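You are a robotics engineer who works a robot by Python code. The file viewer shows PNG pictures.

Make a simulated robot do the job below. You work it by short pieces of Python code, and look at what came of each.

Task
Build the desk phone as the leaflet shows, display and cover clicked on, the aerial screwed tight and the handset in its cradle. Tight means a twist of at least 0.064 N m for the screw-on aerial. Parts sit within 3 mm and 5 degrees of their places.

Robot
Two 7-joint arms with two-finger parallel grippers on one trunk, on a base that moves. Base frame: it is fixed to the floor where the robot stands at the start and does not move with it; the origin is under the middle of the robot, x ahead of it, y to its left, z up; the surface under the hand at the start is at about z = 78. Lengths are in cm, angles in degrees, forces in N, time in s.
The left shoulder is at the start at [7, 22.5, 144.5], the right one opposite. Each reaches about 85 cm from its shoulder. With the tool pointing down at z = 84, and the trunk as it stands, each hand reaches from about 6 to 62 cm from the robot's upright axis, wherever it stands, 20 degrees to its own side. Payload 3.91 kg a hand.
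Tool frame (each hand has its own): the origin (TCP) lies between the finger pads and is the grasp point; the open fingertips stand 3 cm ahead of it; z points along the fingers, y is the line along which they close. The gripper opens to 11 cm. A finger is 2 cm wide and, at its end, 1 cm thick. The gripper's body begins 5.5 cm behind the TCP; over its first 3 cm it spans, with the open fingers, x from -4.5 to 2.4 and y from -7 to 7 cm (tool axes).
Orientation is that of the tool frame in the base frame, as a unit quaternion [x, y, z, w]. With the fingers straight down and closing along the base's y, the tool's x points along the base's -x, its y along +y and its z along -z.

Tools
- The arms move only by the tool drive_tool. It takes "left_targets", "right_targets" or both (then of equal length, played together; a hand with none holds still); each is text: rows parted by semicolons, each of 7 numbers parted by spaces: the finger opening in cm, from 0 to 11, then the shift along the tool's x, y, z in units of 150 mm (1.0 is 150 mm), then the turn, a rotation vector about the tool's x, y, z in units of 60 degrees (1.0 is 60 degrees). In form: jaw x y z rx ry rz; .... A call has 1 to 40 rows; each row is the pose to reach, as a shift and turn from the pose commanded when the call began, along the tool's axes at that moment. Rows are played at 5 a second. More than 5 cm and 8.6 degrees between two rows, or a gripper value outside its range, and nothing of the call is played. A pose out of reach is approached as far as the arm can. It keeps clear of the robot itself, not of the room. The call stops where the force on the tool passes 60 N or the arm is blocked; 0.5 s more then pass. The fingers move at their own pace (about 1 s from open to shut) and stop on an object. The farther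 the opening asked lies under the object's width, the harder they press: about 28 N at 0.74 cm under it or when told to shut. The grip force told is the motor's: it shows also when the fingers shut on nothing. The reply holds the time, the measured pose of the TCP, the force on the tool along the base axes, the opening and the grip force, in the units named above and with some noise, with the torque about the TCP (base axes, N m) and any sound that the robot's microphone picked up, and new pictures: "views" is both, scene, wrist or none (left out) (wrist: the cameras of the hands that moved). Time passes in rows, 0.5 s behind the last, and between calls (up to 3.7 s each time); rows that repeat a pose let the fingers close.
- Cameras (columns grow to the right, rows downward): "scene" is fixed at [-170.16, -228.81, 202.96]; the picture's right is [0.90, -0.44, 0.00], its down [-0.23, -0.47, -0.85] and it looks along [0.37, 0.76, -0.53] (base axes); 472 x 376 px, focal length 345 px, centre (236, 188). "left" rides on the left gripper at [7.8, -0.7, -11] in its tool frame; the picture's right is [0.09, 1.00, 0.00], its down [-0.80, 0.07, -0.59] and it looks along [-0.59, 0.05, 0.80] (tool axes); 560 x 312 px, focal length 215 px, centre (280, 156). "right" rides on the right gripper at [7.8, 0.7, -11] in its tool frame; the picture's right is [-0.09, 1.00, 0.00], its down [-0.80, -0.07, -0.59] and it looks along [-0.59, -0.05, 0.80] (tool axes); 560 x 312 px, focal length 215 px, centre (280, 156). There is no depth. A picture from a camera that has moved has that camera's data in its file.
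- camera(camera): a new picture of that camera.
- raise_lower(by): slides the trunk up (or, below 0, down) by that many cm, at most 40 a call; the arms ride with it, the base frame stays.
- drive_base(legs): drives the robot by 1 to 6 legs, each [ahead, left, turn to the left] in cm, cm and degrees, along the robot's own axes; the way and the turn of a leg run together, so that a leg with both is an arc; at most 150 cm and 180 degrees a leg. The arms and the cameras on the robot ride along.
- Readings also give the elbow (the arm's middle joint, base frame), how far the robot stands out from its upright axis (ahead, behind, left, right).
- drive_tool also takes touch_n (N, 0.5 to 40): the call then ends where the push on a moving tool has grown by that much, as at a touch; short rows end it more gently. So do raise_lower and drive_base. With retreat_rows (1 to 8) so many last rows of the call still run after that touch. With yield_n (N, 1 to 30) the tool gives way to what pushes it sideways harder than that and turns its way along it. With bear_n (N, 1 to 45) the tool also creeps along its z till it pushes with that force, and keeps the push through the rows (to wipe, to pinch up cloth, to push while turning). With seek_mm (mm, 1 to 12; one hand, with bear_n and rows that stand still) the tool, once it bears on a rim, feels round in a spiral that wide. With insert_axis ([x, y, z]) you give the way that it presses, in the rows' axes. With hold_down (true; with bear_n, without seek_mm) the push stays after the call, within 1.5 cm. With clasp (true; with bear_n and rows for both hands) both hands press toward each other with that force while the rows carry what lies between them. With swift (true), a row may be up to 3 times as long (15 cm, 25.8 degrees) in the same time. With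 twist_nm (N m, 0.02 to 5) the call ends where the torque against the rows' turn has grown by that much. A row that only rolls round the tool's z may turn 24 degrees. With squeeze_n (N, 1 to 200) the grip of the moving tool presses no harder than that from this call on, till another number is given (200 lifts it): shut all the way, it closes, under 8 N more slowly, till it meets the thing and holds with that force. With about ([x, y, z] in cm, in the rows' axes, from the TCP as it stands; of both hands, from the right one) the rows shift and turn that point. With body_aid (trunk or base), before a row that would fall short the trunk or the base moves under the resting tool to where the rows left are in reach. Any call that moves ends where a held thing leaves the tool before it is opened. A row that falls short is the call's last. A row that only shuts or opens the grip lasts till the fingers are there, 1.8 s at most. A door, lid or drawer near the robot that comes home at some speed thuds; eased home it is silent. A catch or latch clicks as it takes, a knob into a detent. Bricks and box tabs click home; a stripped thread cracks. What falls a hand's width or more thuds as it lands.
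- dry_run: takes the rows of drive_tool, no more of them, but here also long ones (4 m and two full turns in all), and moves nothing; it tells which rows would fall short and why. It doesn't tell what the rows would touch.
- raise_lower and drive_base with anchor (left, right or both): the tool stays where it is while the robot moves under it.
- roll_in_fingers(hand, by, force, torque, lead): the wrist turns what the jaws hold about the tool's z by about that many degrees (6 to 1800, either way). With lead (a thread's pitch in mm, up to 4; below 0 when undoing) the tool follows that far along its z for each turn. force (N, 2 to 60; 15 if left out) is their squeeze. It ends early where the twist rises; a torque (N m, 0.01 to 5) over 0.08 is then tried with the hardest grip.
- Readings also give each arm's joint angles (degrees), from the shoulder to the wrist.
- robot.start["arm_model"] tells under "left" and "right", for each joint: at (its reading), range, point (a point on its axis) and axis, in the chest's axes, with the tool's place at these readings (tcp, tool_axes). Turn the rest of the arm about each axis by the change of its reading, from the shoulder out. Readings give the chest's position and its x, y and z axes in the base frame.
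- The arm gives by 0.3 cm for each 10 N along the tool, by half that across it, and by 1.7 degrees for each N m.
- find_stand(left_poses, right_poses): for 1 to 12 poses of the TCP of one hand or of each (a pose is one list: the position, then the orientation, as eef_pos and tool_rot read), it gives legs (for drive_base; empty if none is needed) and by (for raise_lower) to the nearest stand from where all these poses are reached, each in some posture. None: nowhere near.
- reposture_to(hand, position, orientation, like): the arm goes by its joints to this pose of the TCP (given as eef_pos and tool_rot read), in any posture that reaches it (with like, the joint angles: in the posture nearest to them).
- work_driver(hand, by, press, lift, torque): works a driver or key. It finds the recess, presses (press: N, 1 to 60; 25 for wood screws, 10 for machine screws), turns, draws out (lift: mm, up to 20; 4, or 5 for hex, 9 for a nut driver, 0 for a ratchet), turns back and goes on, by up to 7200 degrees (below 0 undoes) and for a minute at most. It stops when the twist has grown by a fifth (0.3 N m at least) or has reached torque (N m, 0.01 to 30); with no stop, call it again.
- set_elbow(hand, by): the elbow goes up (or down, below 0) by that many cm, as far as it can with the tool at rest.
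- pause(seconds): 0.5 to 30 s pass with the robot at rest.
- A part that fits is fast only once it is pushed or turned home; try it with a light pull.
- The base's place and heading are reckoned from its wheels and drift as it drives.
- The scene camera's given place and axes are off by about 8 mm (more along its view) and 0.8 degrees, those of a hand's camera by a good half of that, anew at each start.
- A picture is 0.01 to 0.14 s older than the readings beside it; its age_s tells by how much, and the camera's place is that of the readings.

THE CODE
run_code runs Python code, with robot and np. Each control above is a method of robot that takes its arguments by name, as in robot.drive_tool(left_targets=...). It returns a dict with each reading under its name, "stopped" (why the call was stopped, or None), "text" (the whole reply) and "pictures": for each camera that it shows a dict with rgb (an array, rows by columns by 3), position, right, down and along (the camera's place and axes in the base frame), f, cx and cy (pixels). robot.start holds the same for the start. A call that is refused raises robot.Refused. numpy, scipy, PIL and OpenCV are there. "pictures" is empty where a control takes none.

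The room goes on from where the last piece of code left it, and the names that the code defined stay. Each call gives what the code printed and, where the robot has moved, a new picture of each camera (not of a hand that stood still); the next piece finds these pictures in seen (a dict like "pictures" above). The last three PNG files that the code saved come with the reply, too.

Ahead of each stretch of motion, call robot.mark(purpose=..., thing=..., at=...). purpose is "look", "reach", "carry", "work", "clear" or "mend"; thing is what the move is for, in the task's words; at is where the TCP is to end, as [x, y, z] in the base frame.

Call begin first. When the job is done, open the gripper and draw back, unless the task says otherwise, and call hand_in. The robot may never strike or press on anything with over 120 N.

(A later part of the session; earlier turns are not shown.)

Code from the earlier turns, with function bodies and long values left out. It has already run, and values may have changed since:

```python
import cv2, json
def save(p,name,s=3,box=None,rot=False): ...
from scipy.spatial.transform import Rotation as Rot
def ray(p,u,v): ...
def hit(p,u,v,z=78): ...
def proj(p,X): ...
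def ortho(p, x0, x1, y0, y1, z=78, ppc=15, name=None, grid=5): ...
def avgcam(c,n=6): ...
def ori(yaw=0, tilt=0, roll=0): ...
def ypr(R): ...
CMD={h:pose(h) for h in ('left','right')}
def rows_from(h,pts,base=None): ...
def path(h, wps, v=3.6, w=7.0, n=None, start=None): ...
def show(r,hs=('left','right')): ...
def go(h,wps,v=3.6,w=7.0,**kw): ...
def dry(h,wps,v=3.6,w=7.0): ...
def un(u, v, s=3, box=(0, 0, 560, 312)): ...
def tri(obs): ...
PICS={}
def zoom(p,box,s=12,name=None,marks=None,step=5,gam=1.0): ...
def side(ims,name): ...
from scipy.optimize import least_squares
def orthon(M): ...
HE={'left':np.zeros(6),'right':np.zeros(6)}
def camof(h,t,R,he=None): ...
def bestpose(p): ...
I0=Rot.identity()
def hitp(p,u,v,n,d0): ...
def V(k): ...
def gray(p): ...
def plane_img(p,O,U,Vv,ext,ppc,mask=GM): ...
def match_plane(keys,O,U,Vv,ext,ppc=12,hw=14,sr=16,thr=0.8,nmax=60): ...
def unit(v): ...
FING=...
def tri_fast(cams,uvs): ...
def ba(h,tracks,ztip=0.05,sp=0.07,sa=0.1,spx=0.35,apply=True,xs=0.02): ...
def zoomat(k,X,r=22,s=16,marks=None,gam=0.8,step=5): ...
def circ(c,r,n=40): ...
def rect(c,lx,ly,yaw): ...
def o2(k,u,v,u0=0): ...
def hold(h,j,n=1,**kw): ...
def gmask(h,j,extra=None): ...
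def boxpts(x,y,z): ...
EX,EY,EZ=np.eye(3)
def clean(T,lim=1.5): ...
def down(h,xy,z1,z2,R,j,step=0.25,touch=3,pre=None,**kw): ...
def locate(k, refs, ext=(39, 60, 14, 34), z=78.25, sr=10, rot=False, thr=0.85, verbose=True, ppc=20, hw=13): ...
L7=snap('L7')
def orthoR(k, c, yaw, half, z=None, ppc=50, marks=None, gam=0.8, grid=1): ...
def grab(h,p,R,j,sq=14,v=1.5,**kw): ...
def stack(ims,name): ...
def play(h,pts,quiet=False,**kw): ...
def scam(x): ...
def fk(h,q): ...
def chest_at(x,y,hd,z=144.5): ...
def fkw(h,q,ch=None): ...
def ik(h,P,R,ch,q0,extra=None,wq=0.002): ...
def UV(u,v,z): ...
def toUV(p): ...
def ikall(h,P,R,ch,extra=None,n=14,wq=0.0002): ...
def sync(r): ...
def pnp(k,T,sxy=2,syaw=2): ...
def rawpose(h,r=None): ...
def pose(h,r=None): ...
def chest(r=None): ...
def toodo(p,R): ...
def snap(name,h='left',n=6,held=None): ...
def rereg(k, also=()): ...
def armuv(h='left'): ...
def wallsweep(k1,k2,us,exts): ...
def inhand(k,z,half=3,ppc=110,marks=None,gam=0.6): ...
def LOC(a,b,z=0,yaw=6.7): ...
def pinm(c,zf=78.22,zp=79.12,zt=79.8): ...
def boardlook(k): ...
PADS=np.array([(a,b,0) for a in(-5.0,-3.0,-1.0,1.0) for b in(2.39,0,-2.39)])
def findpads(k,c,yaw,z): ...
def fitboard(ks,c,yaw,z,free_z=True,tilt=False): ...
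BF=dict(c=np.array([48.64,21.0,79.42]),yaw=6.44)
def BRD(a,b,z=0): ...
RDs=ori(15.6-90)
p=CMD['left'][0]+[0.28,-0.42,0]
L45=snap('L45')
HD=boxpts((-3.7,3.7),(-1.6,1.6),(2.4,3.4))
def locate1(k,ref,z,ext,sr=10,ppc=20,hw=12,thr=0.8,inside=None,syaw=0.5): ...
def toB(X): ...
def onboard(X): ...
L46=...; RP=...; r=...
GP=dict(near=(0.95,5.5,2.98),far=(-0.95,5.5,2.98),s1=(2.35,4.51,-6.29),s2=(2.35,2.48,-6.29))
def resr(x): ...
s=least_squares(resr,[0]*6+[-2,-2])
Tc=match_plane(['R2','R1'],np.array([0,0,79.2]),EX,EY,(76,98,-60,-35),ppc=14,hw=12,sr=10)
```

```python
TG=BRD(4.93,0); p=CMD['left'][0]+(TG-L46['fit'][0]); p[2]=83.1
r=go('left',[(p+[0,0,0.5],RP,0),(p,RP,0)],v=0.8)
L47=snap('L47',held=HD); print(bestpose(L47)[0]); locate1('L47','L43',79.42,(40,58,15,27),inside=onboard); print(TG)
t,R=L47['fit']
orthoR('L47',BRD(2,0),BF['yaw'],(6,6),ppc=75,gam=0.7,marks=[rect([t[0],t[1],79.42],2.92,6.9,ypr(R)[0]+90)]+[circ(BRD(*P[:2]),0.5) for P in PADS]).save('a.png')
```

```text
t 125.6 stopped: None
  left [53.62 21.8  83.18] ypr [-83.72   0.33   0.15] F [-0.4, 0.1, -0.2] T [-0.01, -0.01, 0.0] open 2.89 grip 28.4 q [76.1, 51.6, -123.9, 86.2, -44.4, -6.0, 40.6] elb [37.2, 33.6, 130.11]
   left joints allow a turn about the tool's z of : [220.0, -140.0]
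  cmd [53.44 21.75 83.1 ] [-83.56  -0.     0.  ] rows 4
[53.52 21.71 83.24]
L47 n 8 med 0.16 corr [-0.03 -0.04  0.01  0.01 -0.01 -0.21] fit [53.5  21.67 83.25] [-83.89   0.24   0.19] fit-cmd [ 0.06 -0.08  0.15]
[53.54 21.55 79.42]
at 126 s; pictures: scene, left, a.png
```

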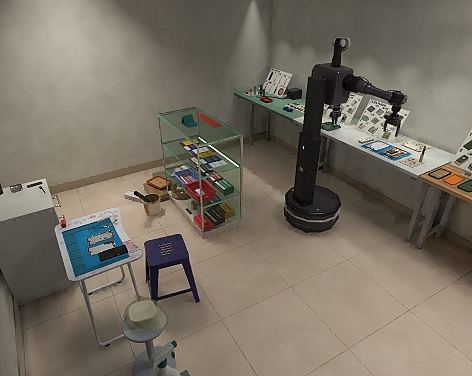

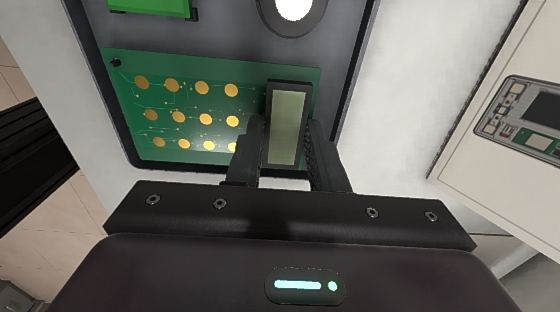

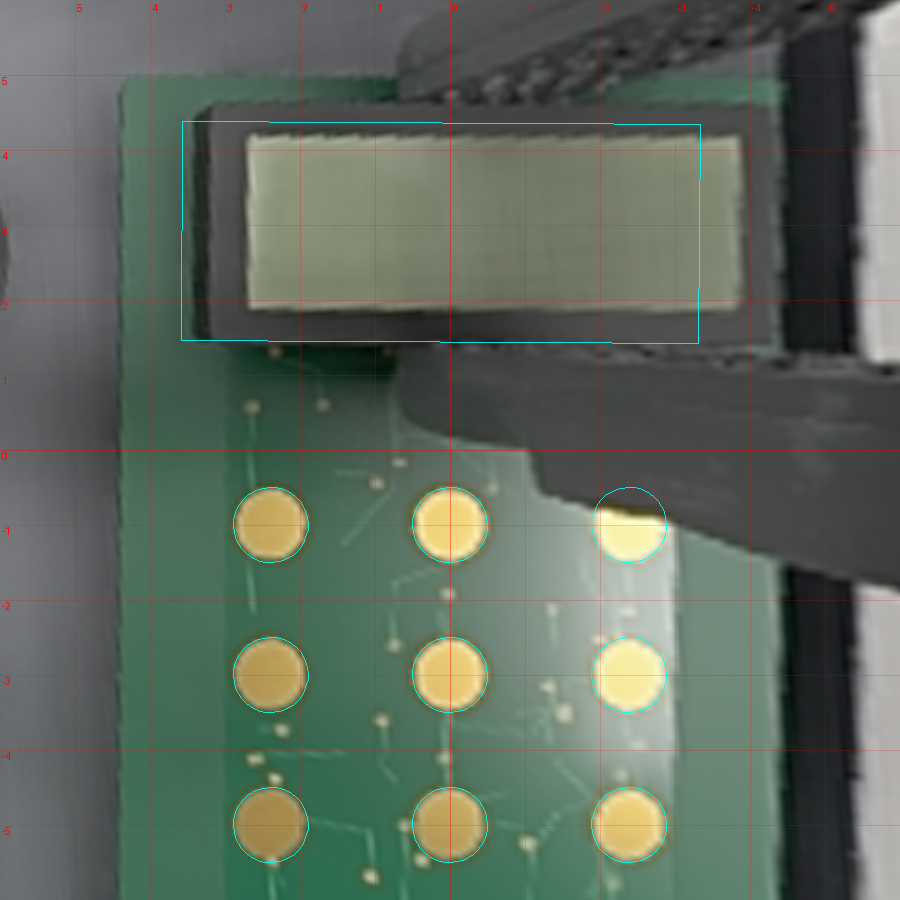

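```python
RP=ori(BF['yaw']-90+0.2,-0.1,-0.1)
p=CMD['left'][0]+[0.02,-0.1,0]
r=down('left',p[:2],83.0,82.1,RP,0,step=0.1,touch=3)
L48=snap('L48',held=HD); print(bestpose(L48)[0]); locate1('L48','L43',79.42,(40,58,15,27),inside=onboard); print(TG)
```

```text
t 127.7 stopped: stopped in row 8 (left hand): the force on the tool changed by as much as was asked; the commanded pose now lies on the row's line, as far along as the tool got
  left [53.53 21.58 82.53] ypr [-83.47  -0.02  -0.32] F [0.5, -1.1, -1.2] T [-0.01, -0.02, 0.01] open 2.89 grip 27.6 q [75.3, 50.6, -123.7, 85.0, -44.3, -5.7, 40.6] elb [37.28, 33.24, 129.6]
   left joints allow a turn about the tool's z of : [220.0, -150.0]
   heard : snap
   stopped in row 8 (left hand) : the force on the tool changed by as much as was asked; the commanded pose now lies on the row's line, as far along as the tool got
  cmd [53.46 21.65 82.53] [-83.36  -0.1   -0.1 ] rows 10
[53.4  21.54 82.56]
L48 n 6 med 0.12 corr [ 0.19  0.02  0.1  -0.01 -0.   -0.35] fit [53.6  21.56 82.66] [-83.85  -0.04  -0.27] fit-cmd [ 0.14 -0.09  0.13]
[53.54 21.55 79.42]
at 128 s; pictures: scene, left
```

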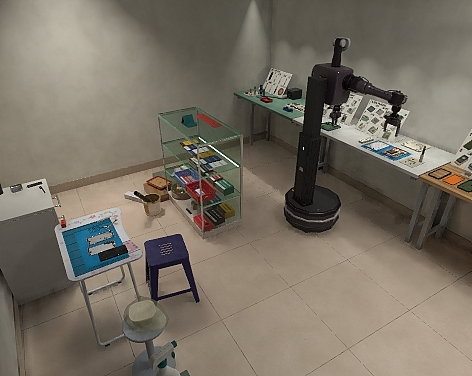

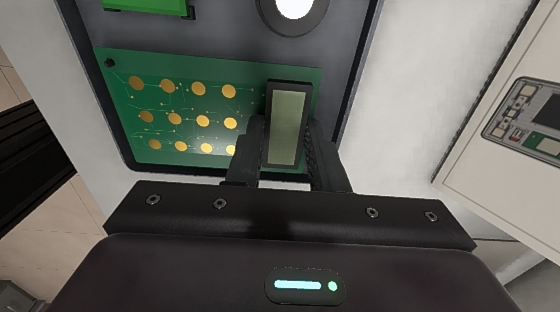

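```python
p=CMD['left'][0].copy()
robot.mark(purpose='work',thing='display',at=p.tolist())
r=play('left',[(p+[0,0,dz],RP,0) for dz in(-0.15,-0.3,-0.3,0,0.25)])
L49=snap('L49',held=HD); print(bestpose(L49)[0]); locate1('L49','L43',79.42,(40,58,15,27),inside=onboard)
def shift(a,b,box):
    g=[np.asarray(x['rgb'],np.float32).mean(2)[box[1]:box[3],box[0]:box[2]] for x in(a,b)]
    w=np.eye(2,3,dtype=np.float32); cv2.findTransformECC(g[0],g[1],w,cv2.MOTION_TRANSLATION); return w[:,2]
print('board px shift',shift(L48,L49,(125,70,235,150)),'battery',shift(L48,L49,(100,0,205,24)),'leaflet',shift(L48,L49,(480,70,555,160)))
side([orthoR(k,(45.5,48,78.2),114,(6,5.5),ppc=48,gam=1.2) for k in('L0','L20','L14')],'a.png')
side([orthoR(k,(45.5,48,78.2),114,(6,5.5),ppc=48,gam=1.2) for k in('L6','L7','L43')],'b.png')
zoom(L7,(455,10,560,150),8,gam=1.2).save('c.png')
```

```text
t 129.2 stopped: None
  left [53.57 21.61 82.78] ypr [-83.47  -0.18  -0.31] F [0.0, -0.2, -0.5] T [-0.01, -0.03, 0.01] open 2.89 grip 28.1 q [75.5, 50.8, -123.5, 85.3, -44.7, -5.9, 40.6] elb [37.26, 33.66, 129.98]
   left joints allow a turn about the tool's z of : [220.0, -140.0]
  cmd [53.46 21.65 82.78] [-83.36  -0.1   -0.1 ] rows 5
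[53.45 21.58 82.79]
L49 n 7 med 0.28 corr [ 0.17  0.   -0.06  0.01 -0.03 -0.28] fit [53.61 21.58 82.73] [-83.77  -0.18  -0.18] fit-cmd [ 0.16 -0.07 -0.05]
board px shift [0.   0.03] battery [ 0.77 -0.33] leaflet [-3.09 -1.01]
at 129 s; pictures: scene, a.png, b.png, c.png
```

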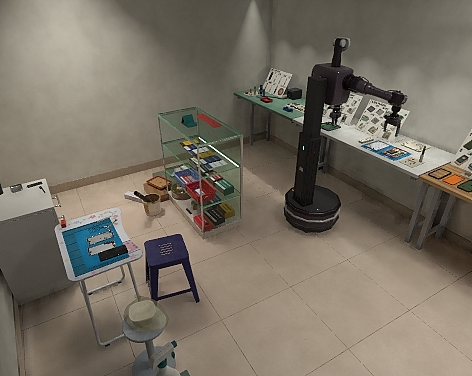

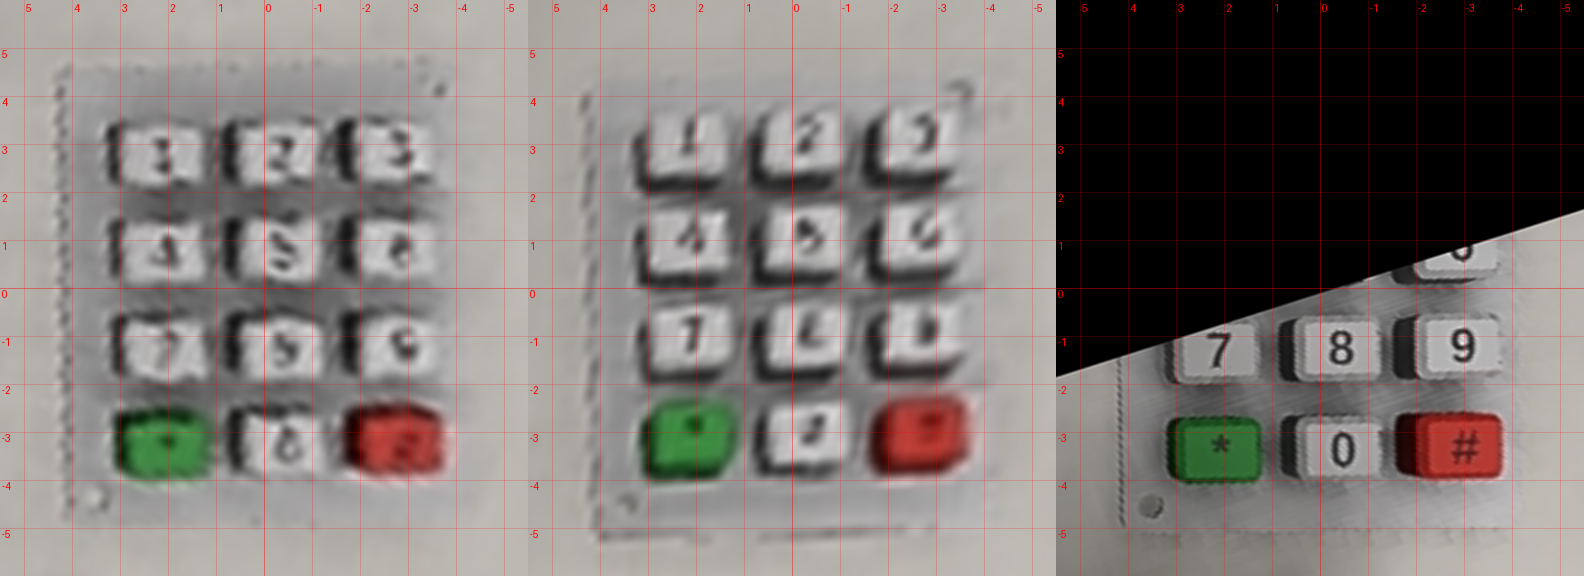

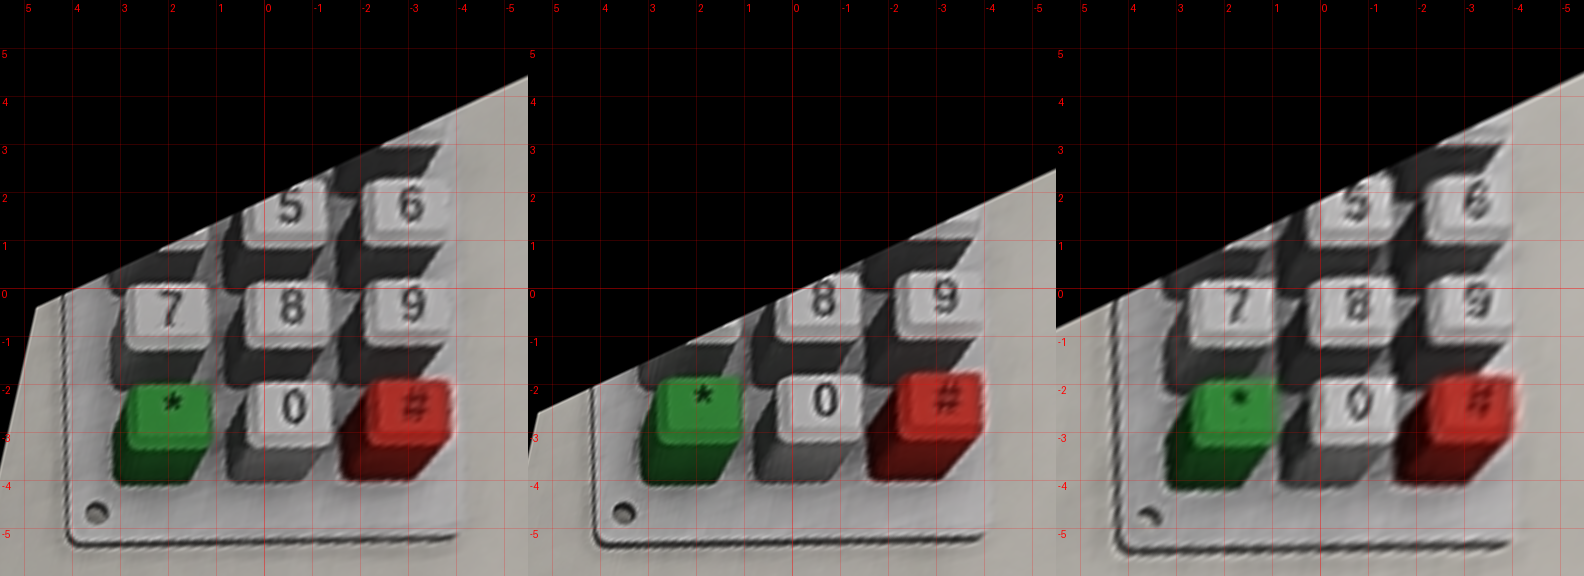

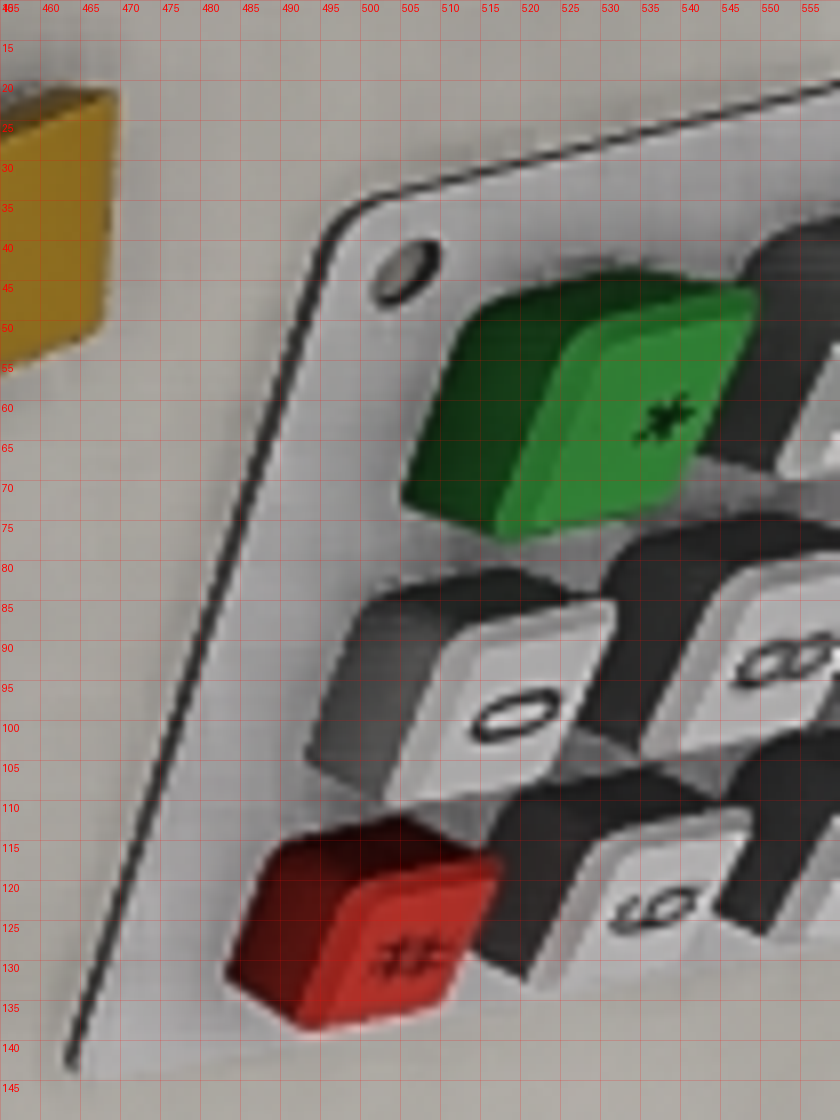

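```python
robot.mark(purpose='clear',thing='display',at=[53.4,21.7,86])
r=play('left',[(p+[0,0,0.1],RP,0),(p+[0,0,0.0],RP,0),(p,RP,4.0)])
side([zoomat('L0',(36.3,42.2,82),18,18,gam=0.5),zoomat('L20',(36.3,42.2,82),22,15,gam=0.5)],'a.png')
```

```text
t 130.2 stopped: None
  left [53.57 21.55 82.57] ypr [-83.47  -0.1   -0.4 ] F [0.0, 0.9, 0.1] T [0.0, -0.01, 0.01] open 3.99 grip 0.1 q [75.1, 50.6, -123.5, 84.9, -44.5, -5.8, 40.6] elb [36.91, 33.5, 129.55]
   left joints allow a turn about the tool's z of : [220.0, -150.0]
  cmd [53.46 21.65 82.53] [-83.36  -0.1   -0.1 ] rows 3
at 130 s; pictures: scene, left, a.png
```

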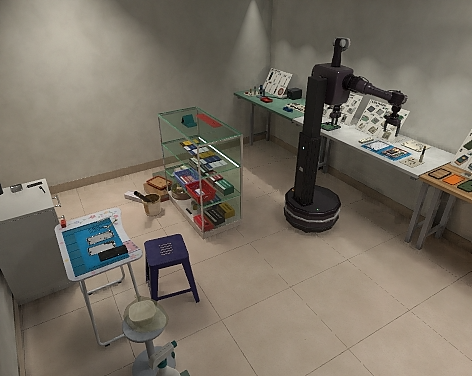

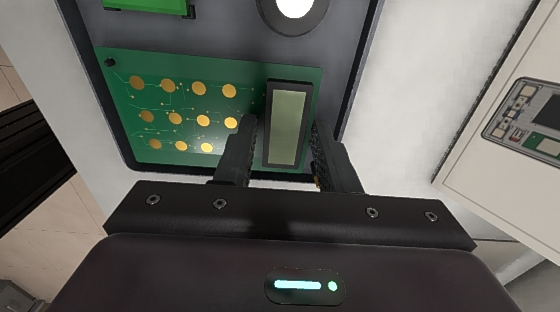

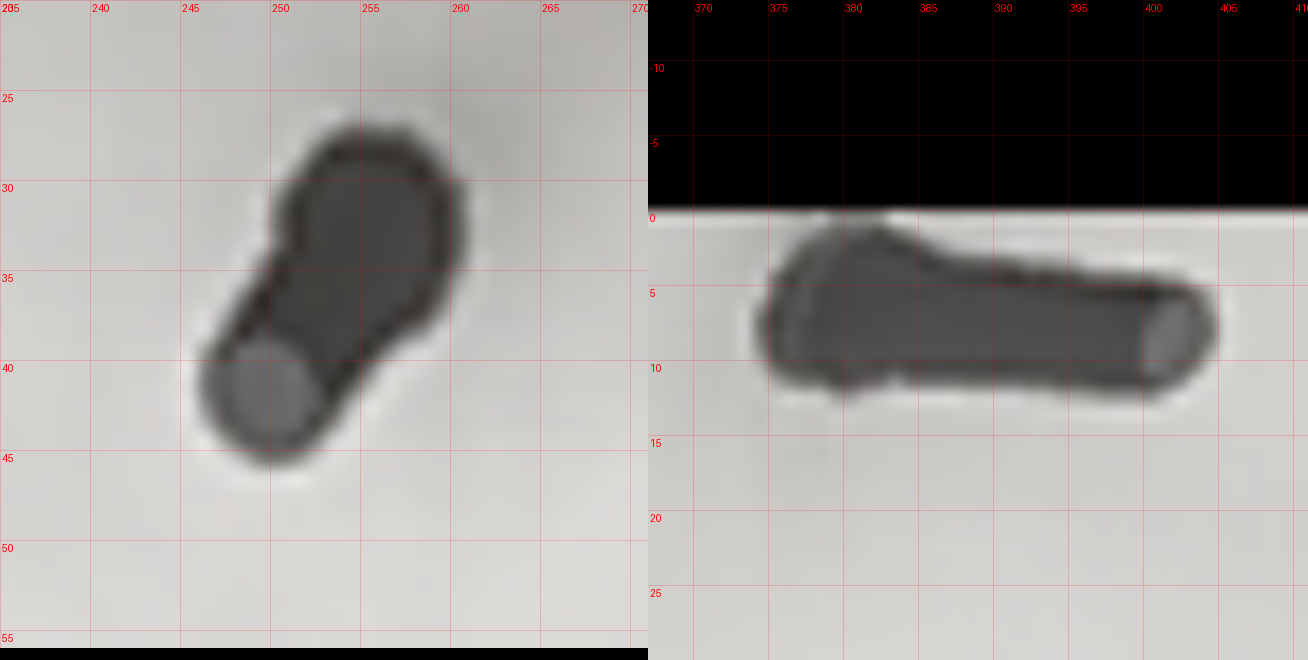

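```python
AT,e=tri([(V('L0'),(250.0,41.6)),(V('L20'),(401.5,8.5))]); print('aerial top',AT,e)
PK=np.array([45.5,48,0])+Rot.from_euler('z',114,degrees=True).apply([-0.27,0.02,0]); print(PK); RK=ori(25)
wps=[(p+[0,0.3,4.5],RP,4.5),((48,40,88),ori(5),8.5),(PK+[0.3,-0.5,85.5],ori(24),9),(PK+[0,0,84],RK,9)]
d=dry('left',wps)
if 'every row' in d['text'] and AT[2]<87.5:
    robot.mark(purpose='reach',thing='key mat',at=[PK[0],PK[1],81.5])
    r=go('left',wps)
    L50=snap('L50'); print(bestpose(L50)[0])
    side([orthoR('L50',PK+[0,0,z],115,(6,5.5),ppc=70,gam=1.0) for z in(78.15,79.05)],'a.png')
```

```text
aerial top [36.19 42.29 86.1 ] [array([-0. , -0.1]), array([-0. ,  0.1])]
[45.59 47.75  0.  ]
20 rows: every row is in reach
t 134.6 stopped: None
  left [45.88 47.92 83.89] ypr [24.96  0.2  -0.16] F [0.7, -0.6, -0.4] T [0.0, 0.03, 0.0] open 8.92 grip 0.1 q [64.2, 73.5, -113.6, 65.3, -41.7, 11.5, 112.7] elb [26.43, 39.33, 130.51]
   left joints allow a turn about the tool's z of : [290.0, -60.0]
  cmd [45.59 47.75 84.  ] [25. -0.  0.] rows 20
[45.77 47.84 83.96]
at 135 s; pictures: scene, left, a.png
```

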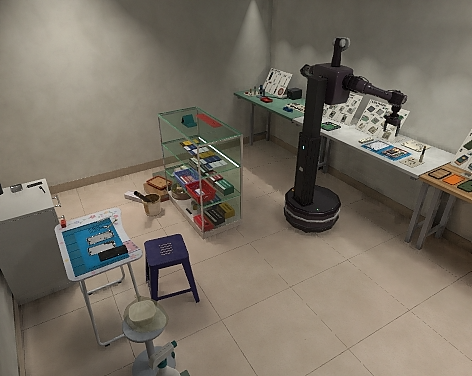

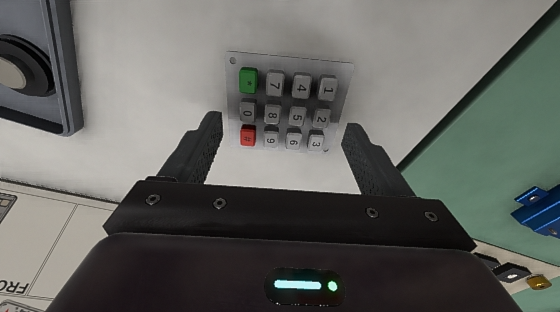

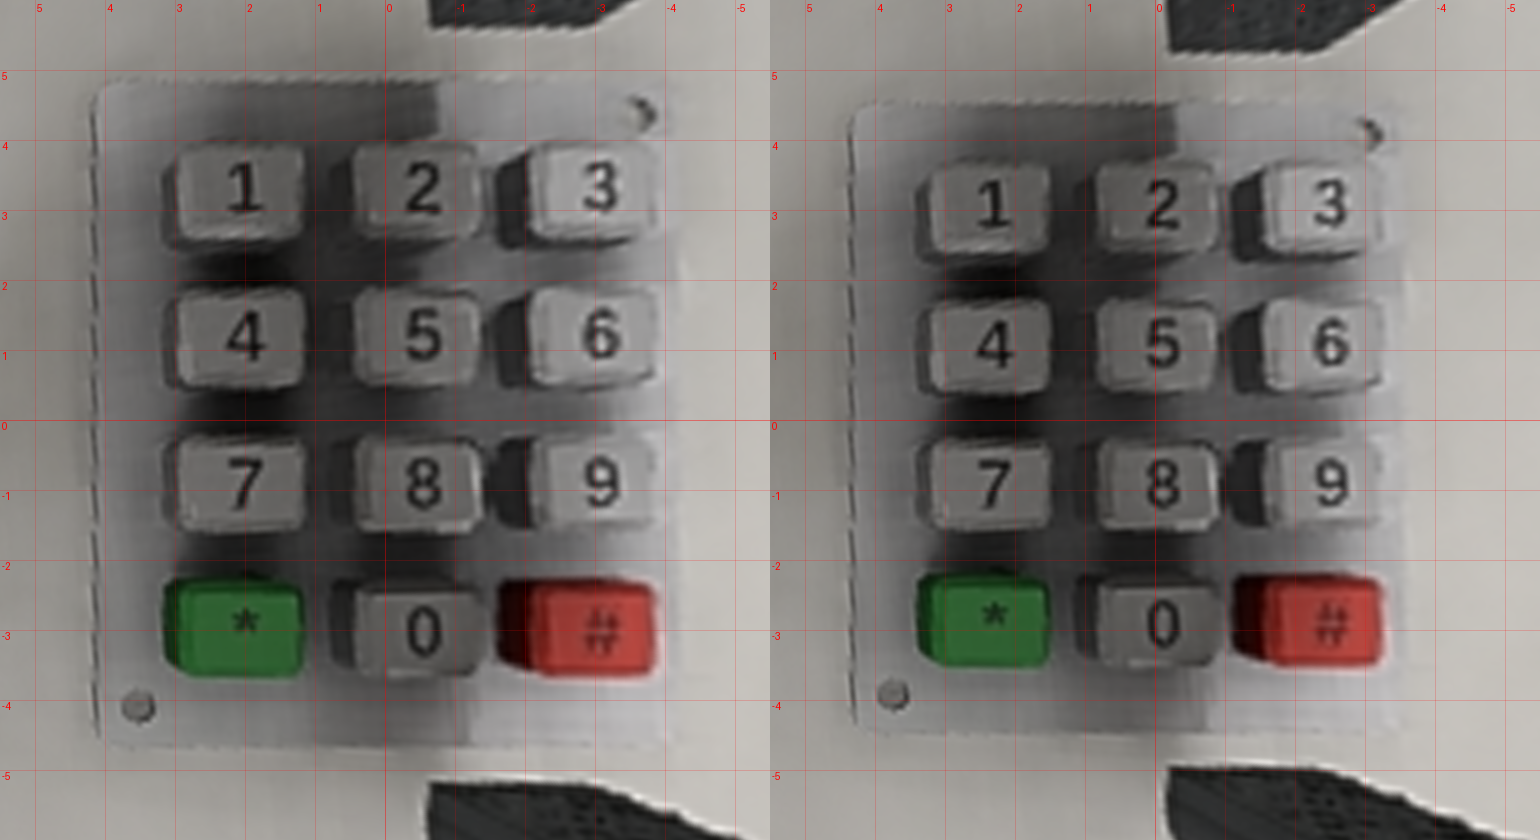

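```python
p=CMD['left'][0]+[-0.18,0.04,0]; p[2]=81.45
r=grab('left',p,ori(25.2),8.4,sq=14)
L51=snap('L51'); print(bestpose(L51)[0])
HK=boxpts((-4.3,4.3),(-4.9,4.9),(2.3,3.5))
if 6.9<r['left_opening']<7.6:
    C=BRD(-2.0,0)-[0.15,0,0]; C[2]=0; print(C); RP=ori(BF['yaw']-90+0.2)
    robot.mark(purpose='carry',thing='key mat',at=[C[0],C[1],82.9])
    r=go('left',[(p+[0.5,-0.3,4.5],ori(24),0),((48,36,87),ori(-25),0),(C+[0.2,1.5,86.5],ori(-78),0),(C+[0,0,84.3],RP,0)],v=3.0)
    L52=snap('L52',held=HK); print(bestpose(L52)[0])
    side([inhand('L52',3.25,half=(5.5,5.5),ppc=75,gam=1)],'a.png'); save(L52,'b.png',3,rot=True)
```

```text
t 136.9 stopped: None
  left [45.48 47.67 81.36] ypr [25.43  0.16  0.2 ] F [-0.4, 0.3, 0.5] T [0.04, 0.0, 0.01] open 7.22 grip 13.5 q [59.7, 69.9, -113.3, 61.1, -38.1, 12.7, 114.4] elb [27.55, 38.63, 129.25]
   left_mean force : [-0.5, 0.1, 0.15]
   right_mean force : [-0.06, 0.05, -0.22]
   left joints allow a turn about the tool's z of : [300.0, -60.0]
  cmd [45.41 47.79 81.45] [25.2 -0.   0. ] rows 6
[45.45 47.72 81.41]
[46.5  20.78  0.  ]
t 141.4 stopped: None
  left [46.48 20.74 84.28] ypr [-83.15  -0.18  -0.31] F [0.2, 0.3, -0.5] T [0.02, -0.01, -0.03] open 7.21 grip 13.4 q [74.7, 60.9, -123.1, 101.1, -45.0, -15.4, 42.0] elb [32.97, 36.69, 130.55]
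   left joints allow a turn about the tool's z of : [220.0, -140.0]
  cmd [46.5  20.78 84.3 ] [-83.36  -0.     0.  ] rows 20
[46.46 20.68 84.28]
at 141 s; pictures: scene, left, a.png, b.png
```

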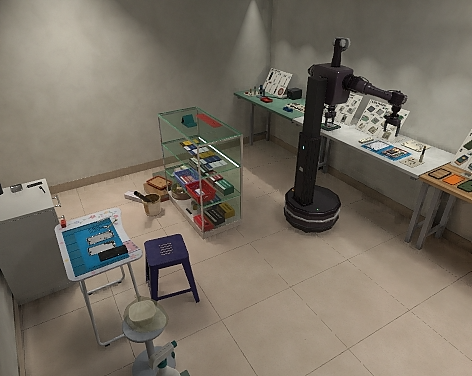

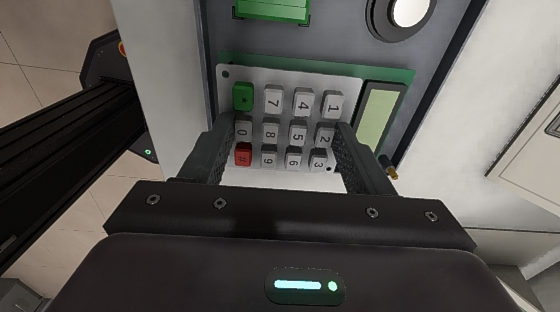

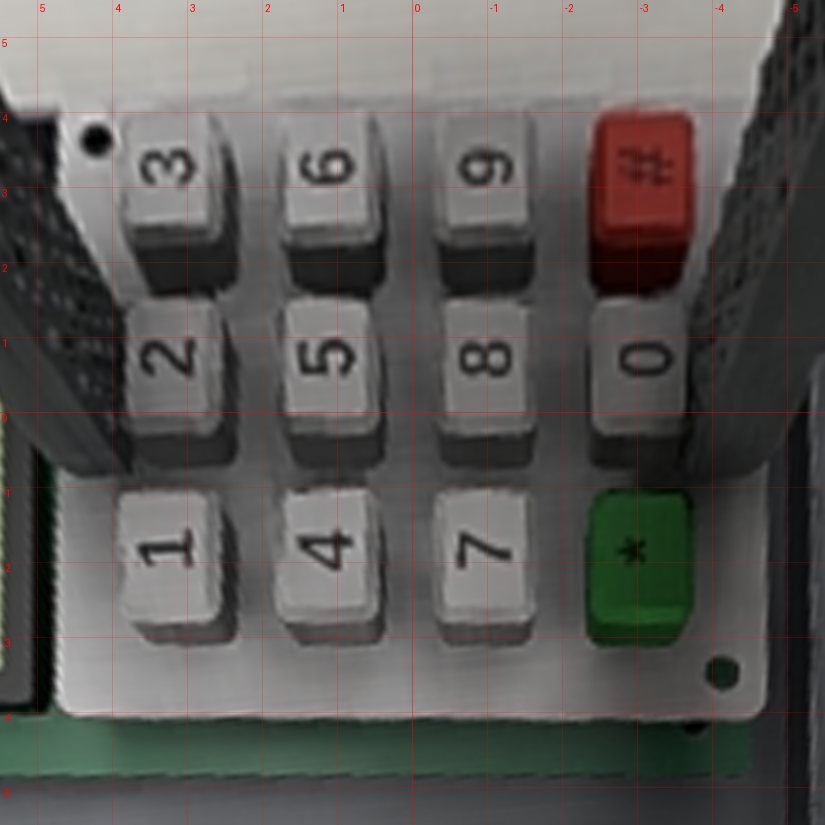

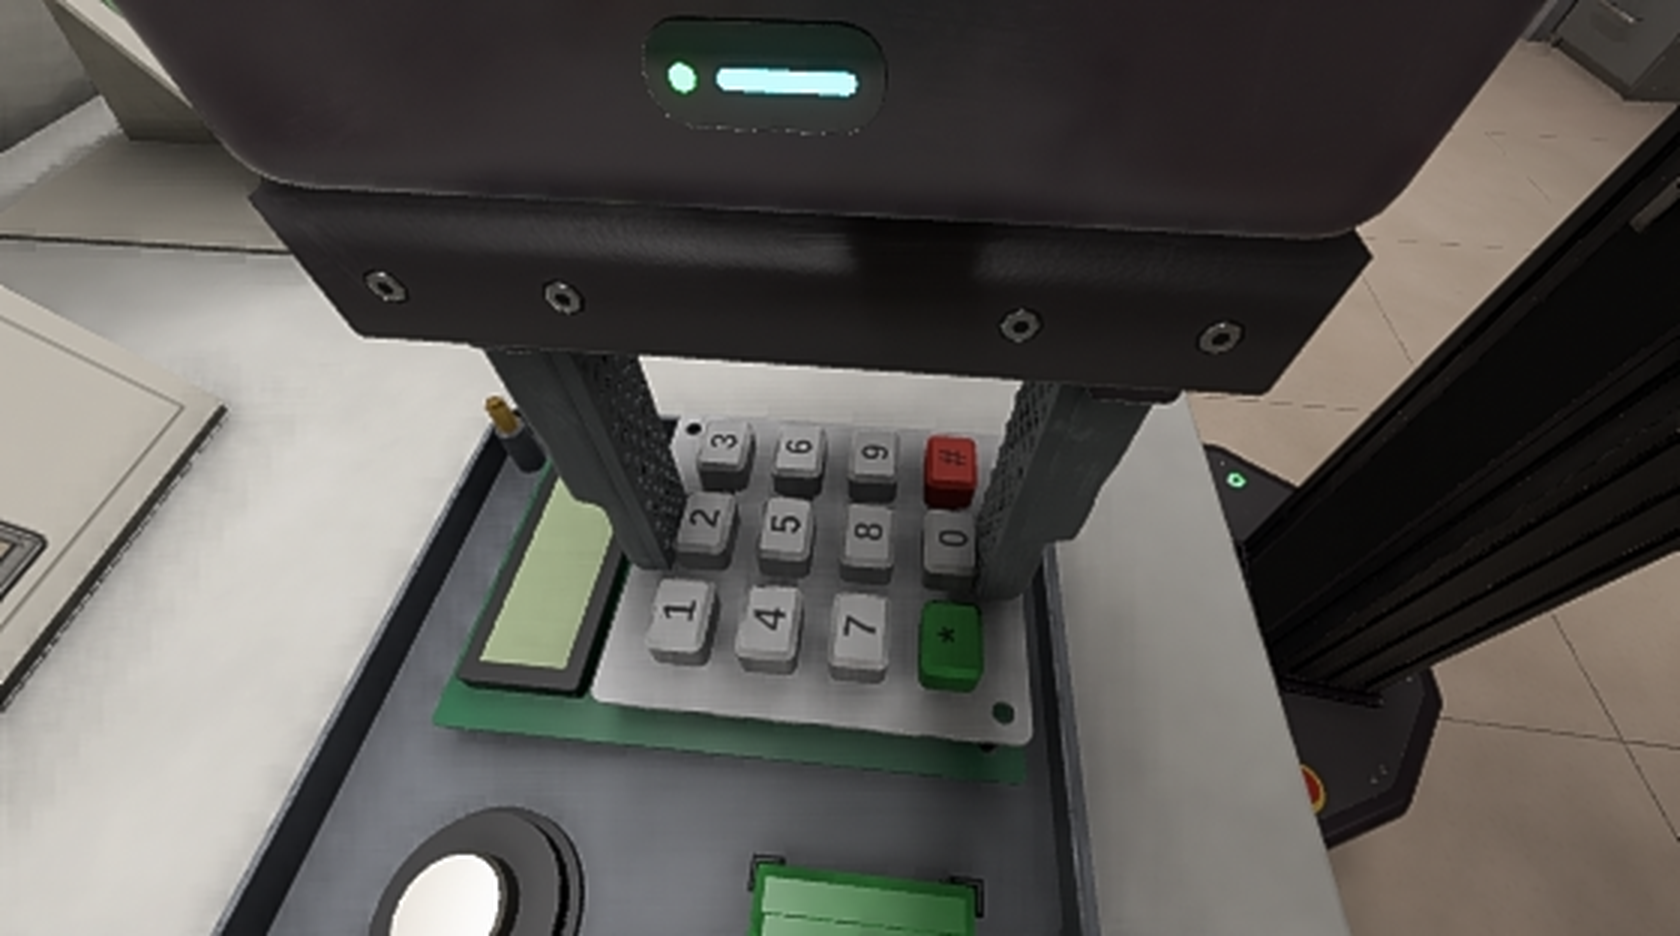

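```python
def matview(k,name='a.png'):
    t,R=PICS[k].get('fit') or bestpose(PICS[k])
    h1=t+R.apply([3.47,-4.13,3.25]); h2=t+R.apply([-3.6,4.24,3.25]); print('holes in board frame',toB(h1),toB(h2))
    ms=[rect(BRD(0.03,0),13.93,8.76,BF['yaw']),rect(BRD(4.96,0,0.62),2.13,6.02,BF['yaw']),circ([h1[0],h1[1],79.42],0.23)]
    return orthoR(k,BRD(0,3),BF['yaw'],(7.5,3),ppc=85,gam=0.7,marks=ms,grid=0.5)
side([matview('L52'),matview('L47')],'a.png')
```

```text
holes in board frame [-6.36  3.39  1.64] [ 2.04 -3.64  1.57]
holes in board frame [0.8  3.6  0.55] [ 9.13 -3.52  0.61]
at 141 s; pictures: a.png
```

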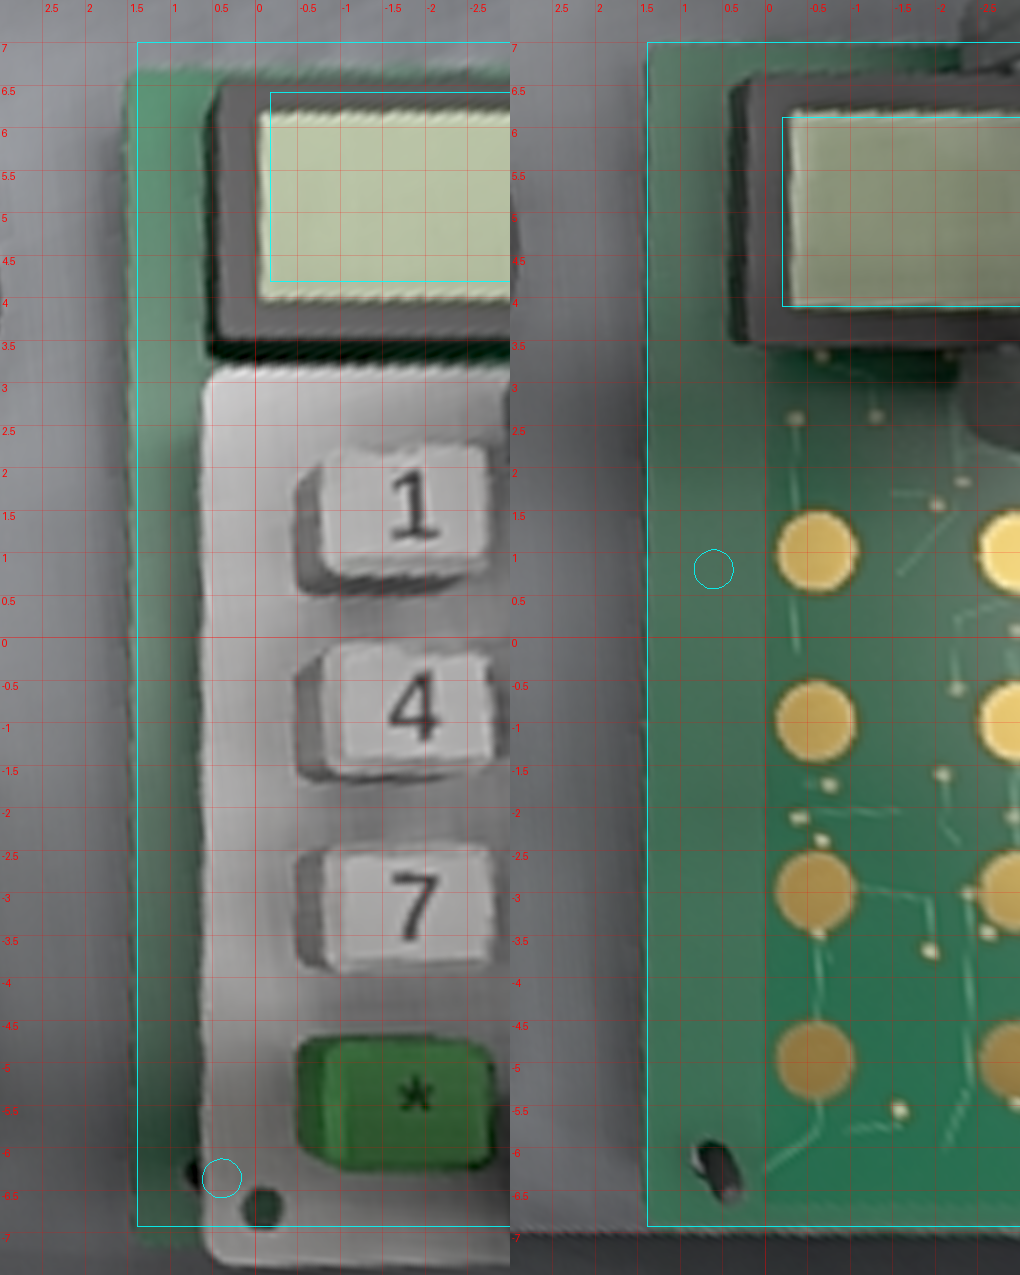

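```python
p=CMD['left'][0]+BRD(-0.03,0.19)-BRD(0,0); p[2]=83.5
r=play('left',[(p+[0,0,0.4],RP,0),(p+[0,0,0.12],RP,0),(p,RP,0)])
L53=snap('L53',held=HK); print(bestpose(L53)[0])
def mathole(k): side([zoom(PICS[k],(214,60,240,86),28,gam=0.55,step=2),zoom(PICS[k],(320,158,340,178),28,gam=0.55,step=2)],'a.png'); matview(k).save('b.png')
mathole('L53')
```

```text
t 142.4 stopped: None
  left [46.45 20.96 83.54] ypr [-83.15  -0.18  -0.31] F [0.1, -0.6, -0.5] T [0.0, -0.01, -0.02] open 7.21 grip 13.4 q [73.6, 60.3, -123.3, 99.7, -43.7, -15.2, 41.3] elb [33.24, 36.39, 130.01]
   left joints allow a turn about the tool's z of : [220.0, -140.0]
  cmd [46.45 20.96 83.5 ] [-83.36  -0.     0.  ] rows 3
[46.4  20.88 83.54]
holes in board frame [-6.4   3.58  0.9 ] [ 2.01 -3.44  0.84]
at 142 s; pictures: scene, left, a.png, b.png
```

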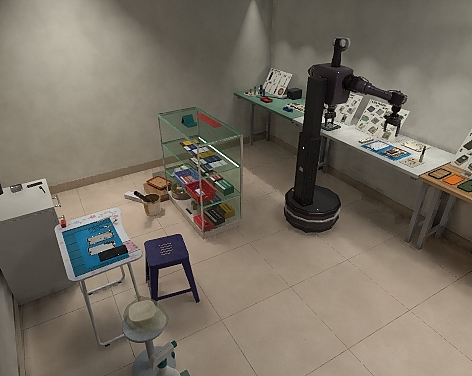

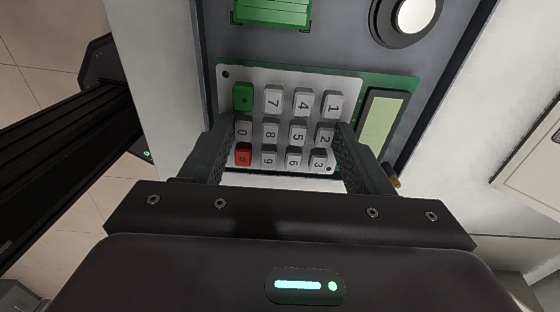

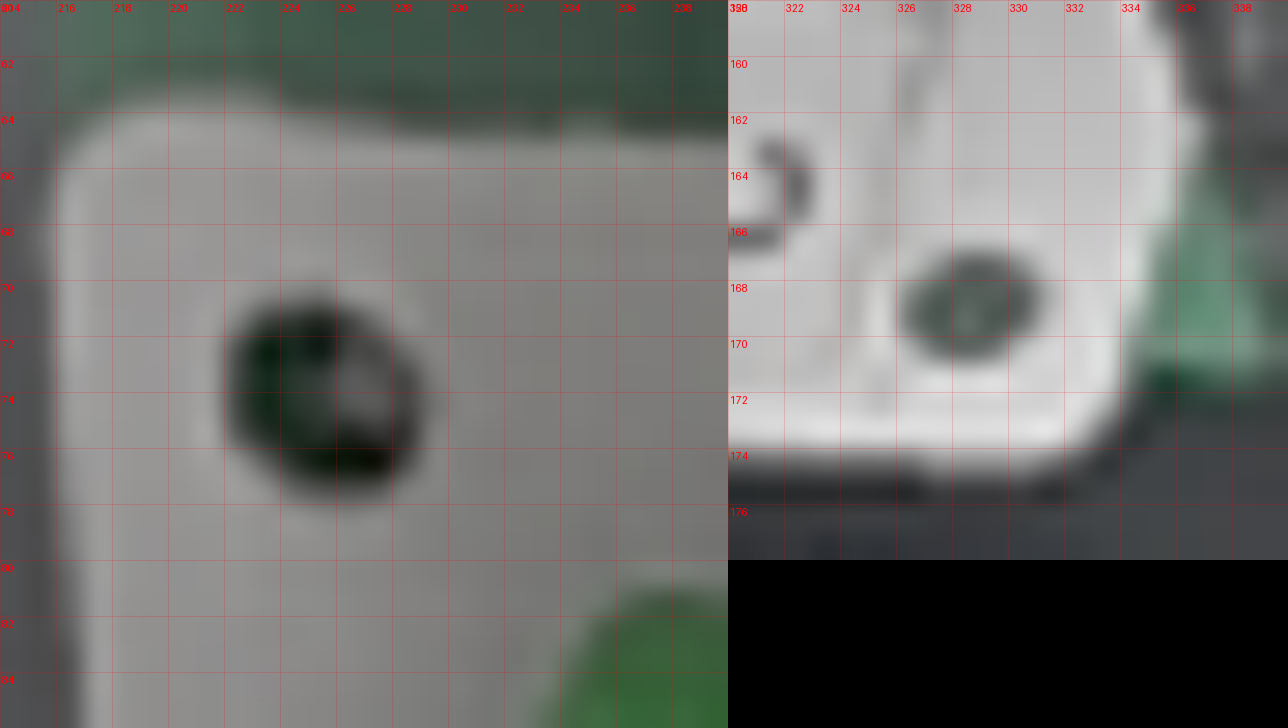

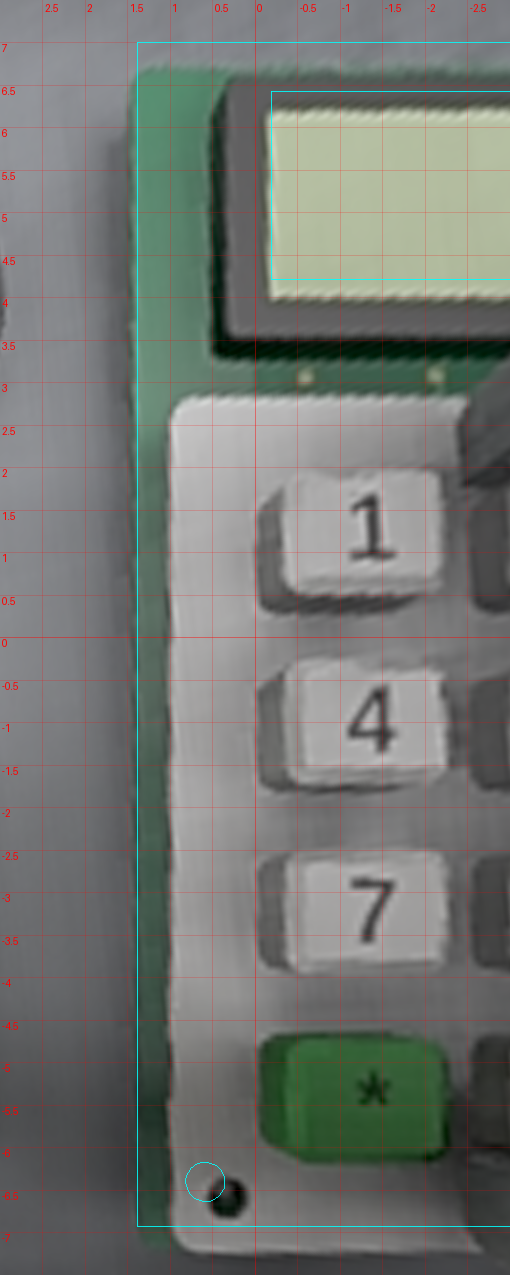

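```python
p=CMD['left'][0]+BRD(0,-0.06)-BRD(0,0)
r=down('left',p[:2],83.4,82.4,RP,0,step=0.1,touch=2)
L54=snap('L54',held=HK); print(bestpose(L54)[0]); mathole('L54')
```

```text
t 143.5 stopped: stopped in row 3 (left hand): the force on the tool changed by as much as was asked; the commanded pose now lies on the row's line, as far along as the tool got
  left [46.44 20.92 83.5 ] ypr [-83.15  -0.01  -0.16] F [0.0, 0.1, -0.4] T [-0.02, -0.03, 0.05] open 7.21 grip 13.3 q [73.5, 60.3, -123.2, 99.7, -43.7, -15.2, 41.4] elb [33.24, 36.39, 130.01]
   left joints allow a turn about the tool's z of : [220.0, -140.0]
   stopped in row 3 (left hand) : the force on the tool changed by as much as was asked; the commanded pose now lies on the row's line, as far along as the tool got
  cmd [46.45 20.95 83.48] [-83.36  -0.     0.  ] rows 11
[46.4  20.83 83.51]
holes in board frame [-6.41  3.53  0.86] [ 2.01 -3.49  0.82]
at 144 s; pictures: scene, a.png, b.png
```

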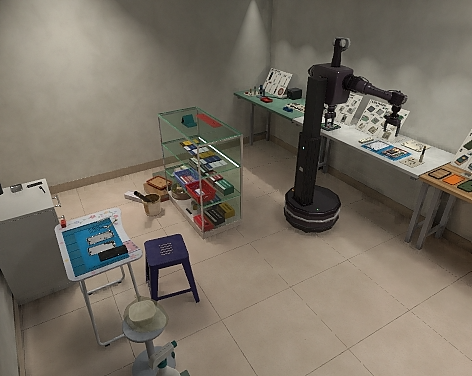

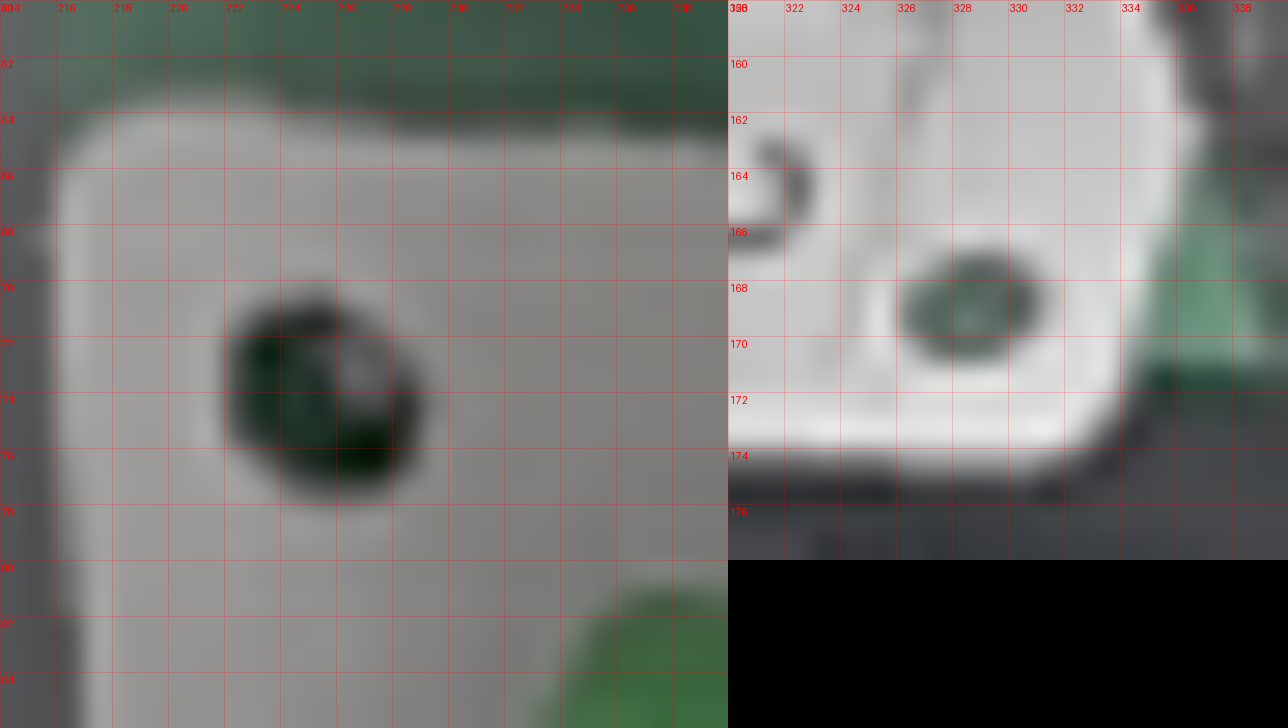

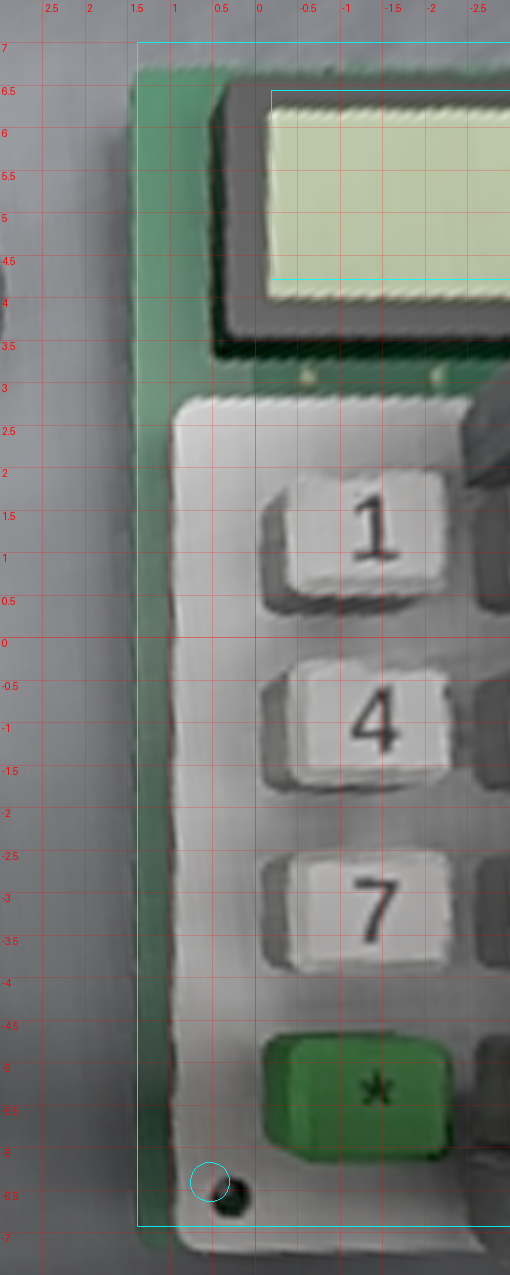

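```python
CMD['left']=(np.array([p[0],p[1],83.46]),RP)
p=CMD['left'][0]+BRD(0.03,0.0)-BRD(0,0)
r=down('left',p[:2],83.4,82.4,RP,0,step=0.1,touch=3)
L55=snap('L55',held=HK); print(bestpose(L55)[0]); mathole('L55')
```

```text
t 144.8 stopped: stopped in row 4 (left hand): the force on the tool changed by as much as was asked; the commanded pose now lies on the row's line, as far along as the tool got
  left [46.66 20.81 83.37] ypr [-83.15  -0.18  -0.31] F [-0.2, -0.1, -0.1] T [-0.02, 0.0, -0.01] open 7.21 grip 13.0 q [73.4, 60.2, -123.1, 99.5, -43.7, -15.2, 41.3] elb [33.36, 36.19, 130.36]
   left joints allow a turn about the tool's z of : [220.0, -140.0]
   stopped in row 4 (left hand) : the force on the tool changed by as much as was asked; the commanded pose now lies on the row's line, as far along as the tool got
  cmd [46.49 20.9  83.37] [-83.36  -0.     0.  ] rows 11
[46.52 20.79 83.35]
holes in board frame [-6.29  3.48  0.71] [ 2.12 -3.53  0.65]
at 145 s; pictures: scene, a.png, b.png
```

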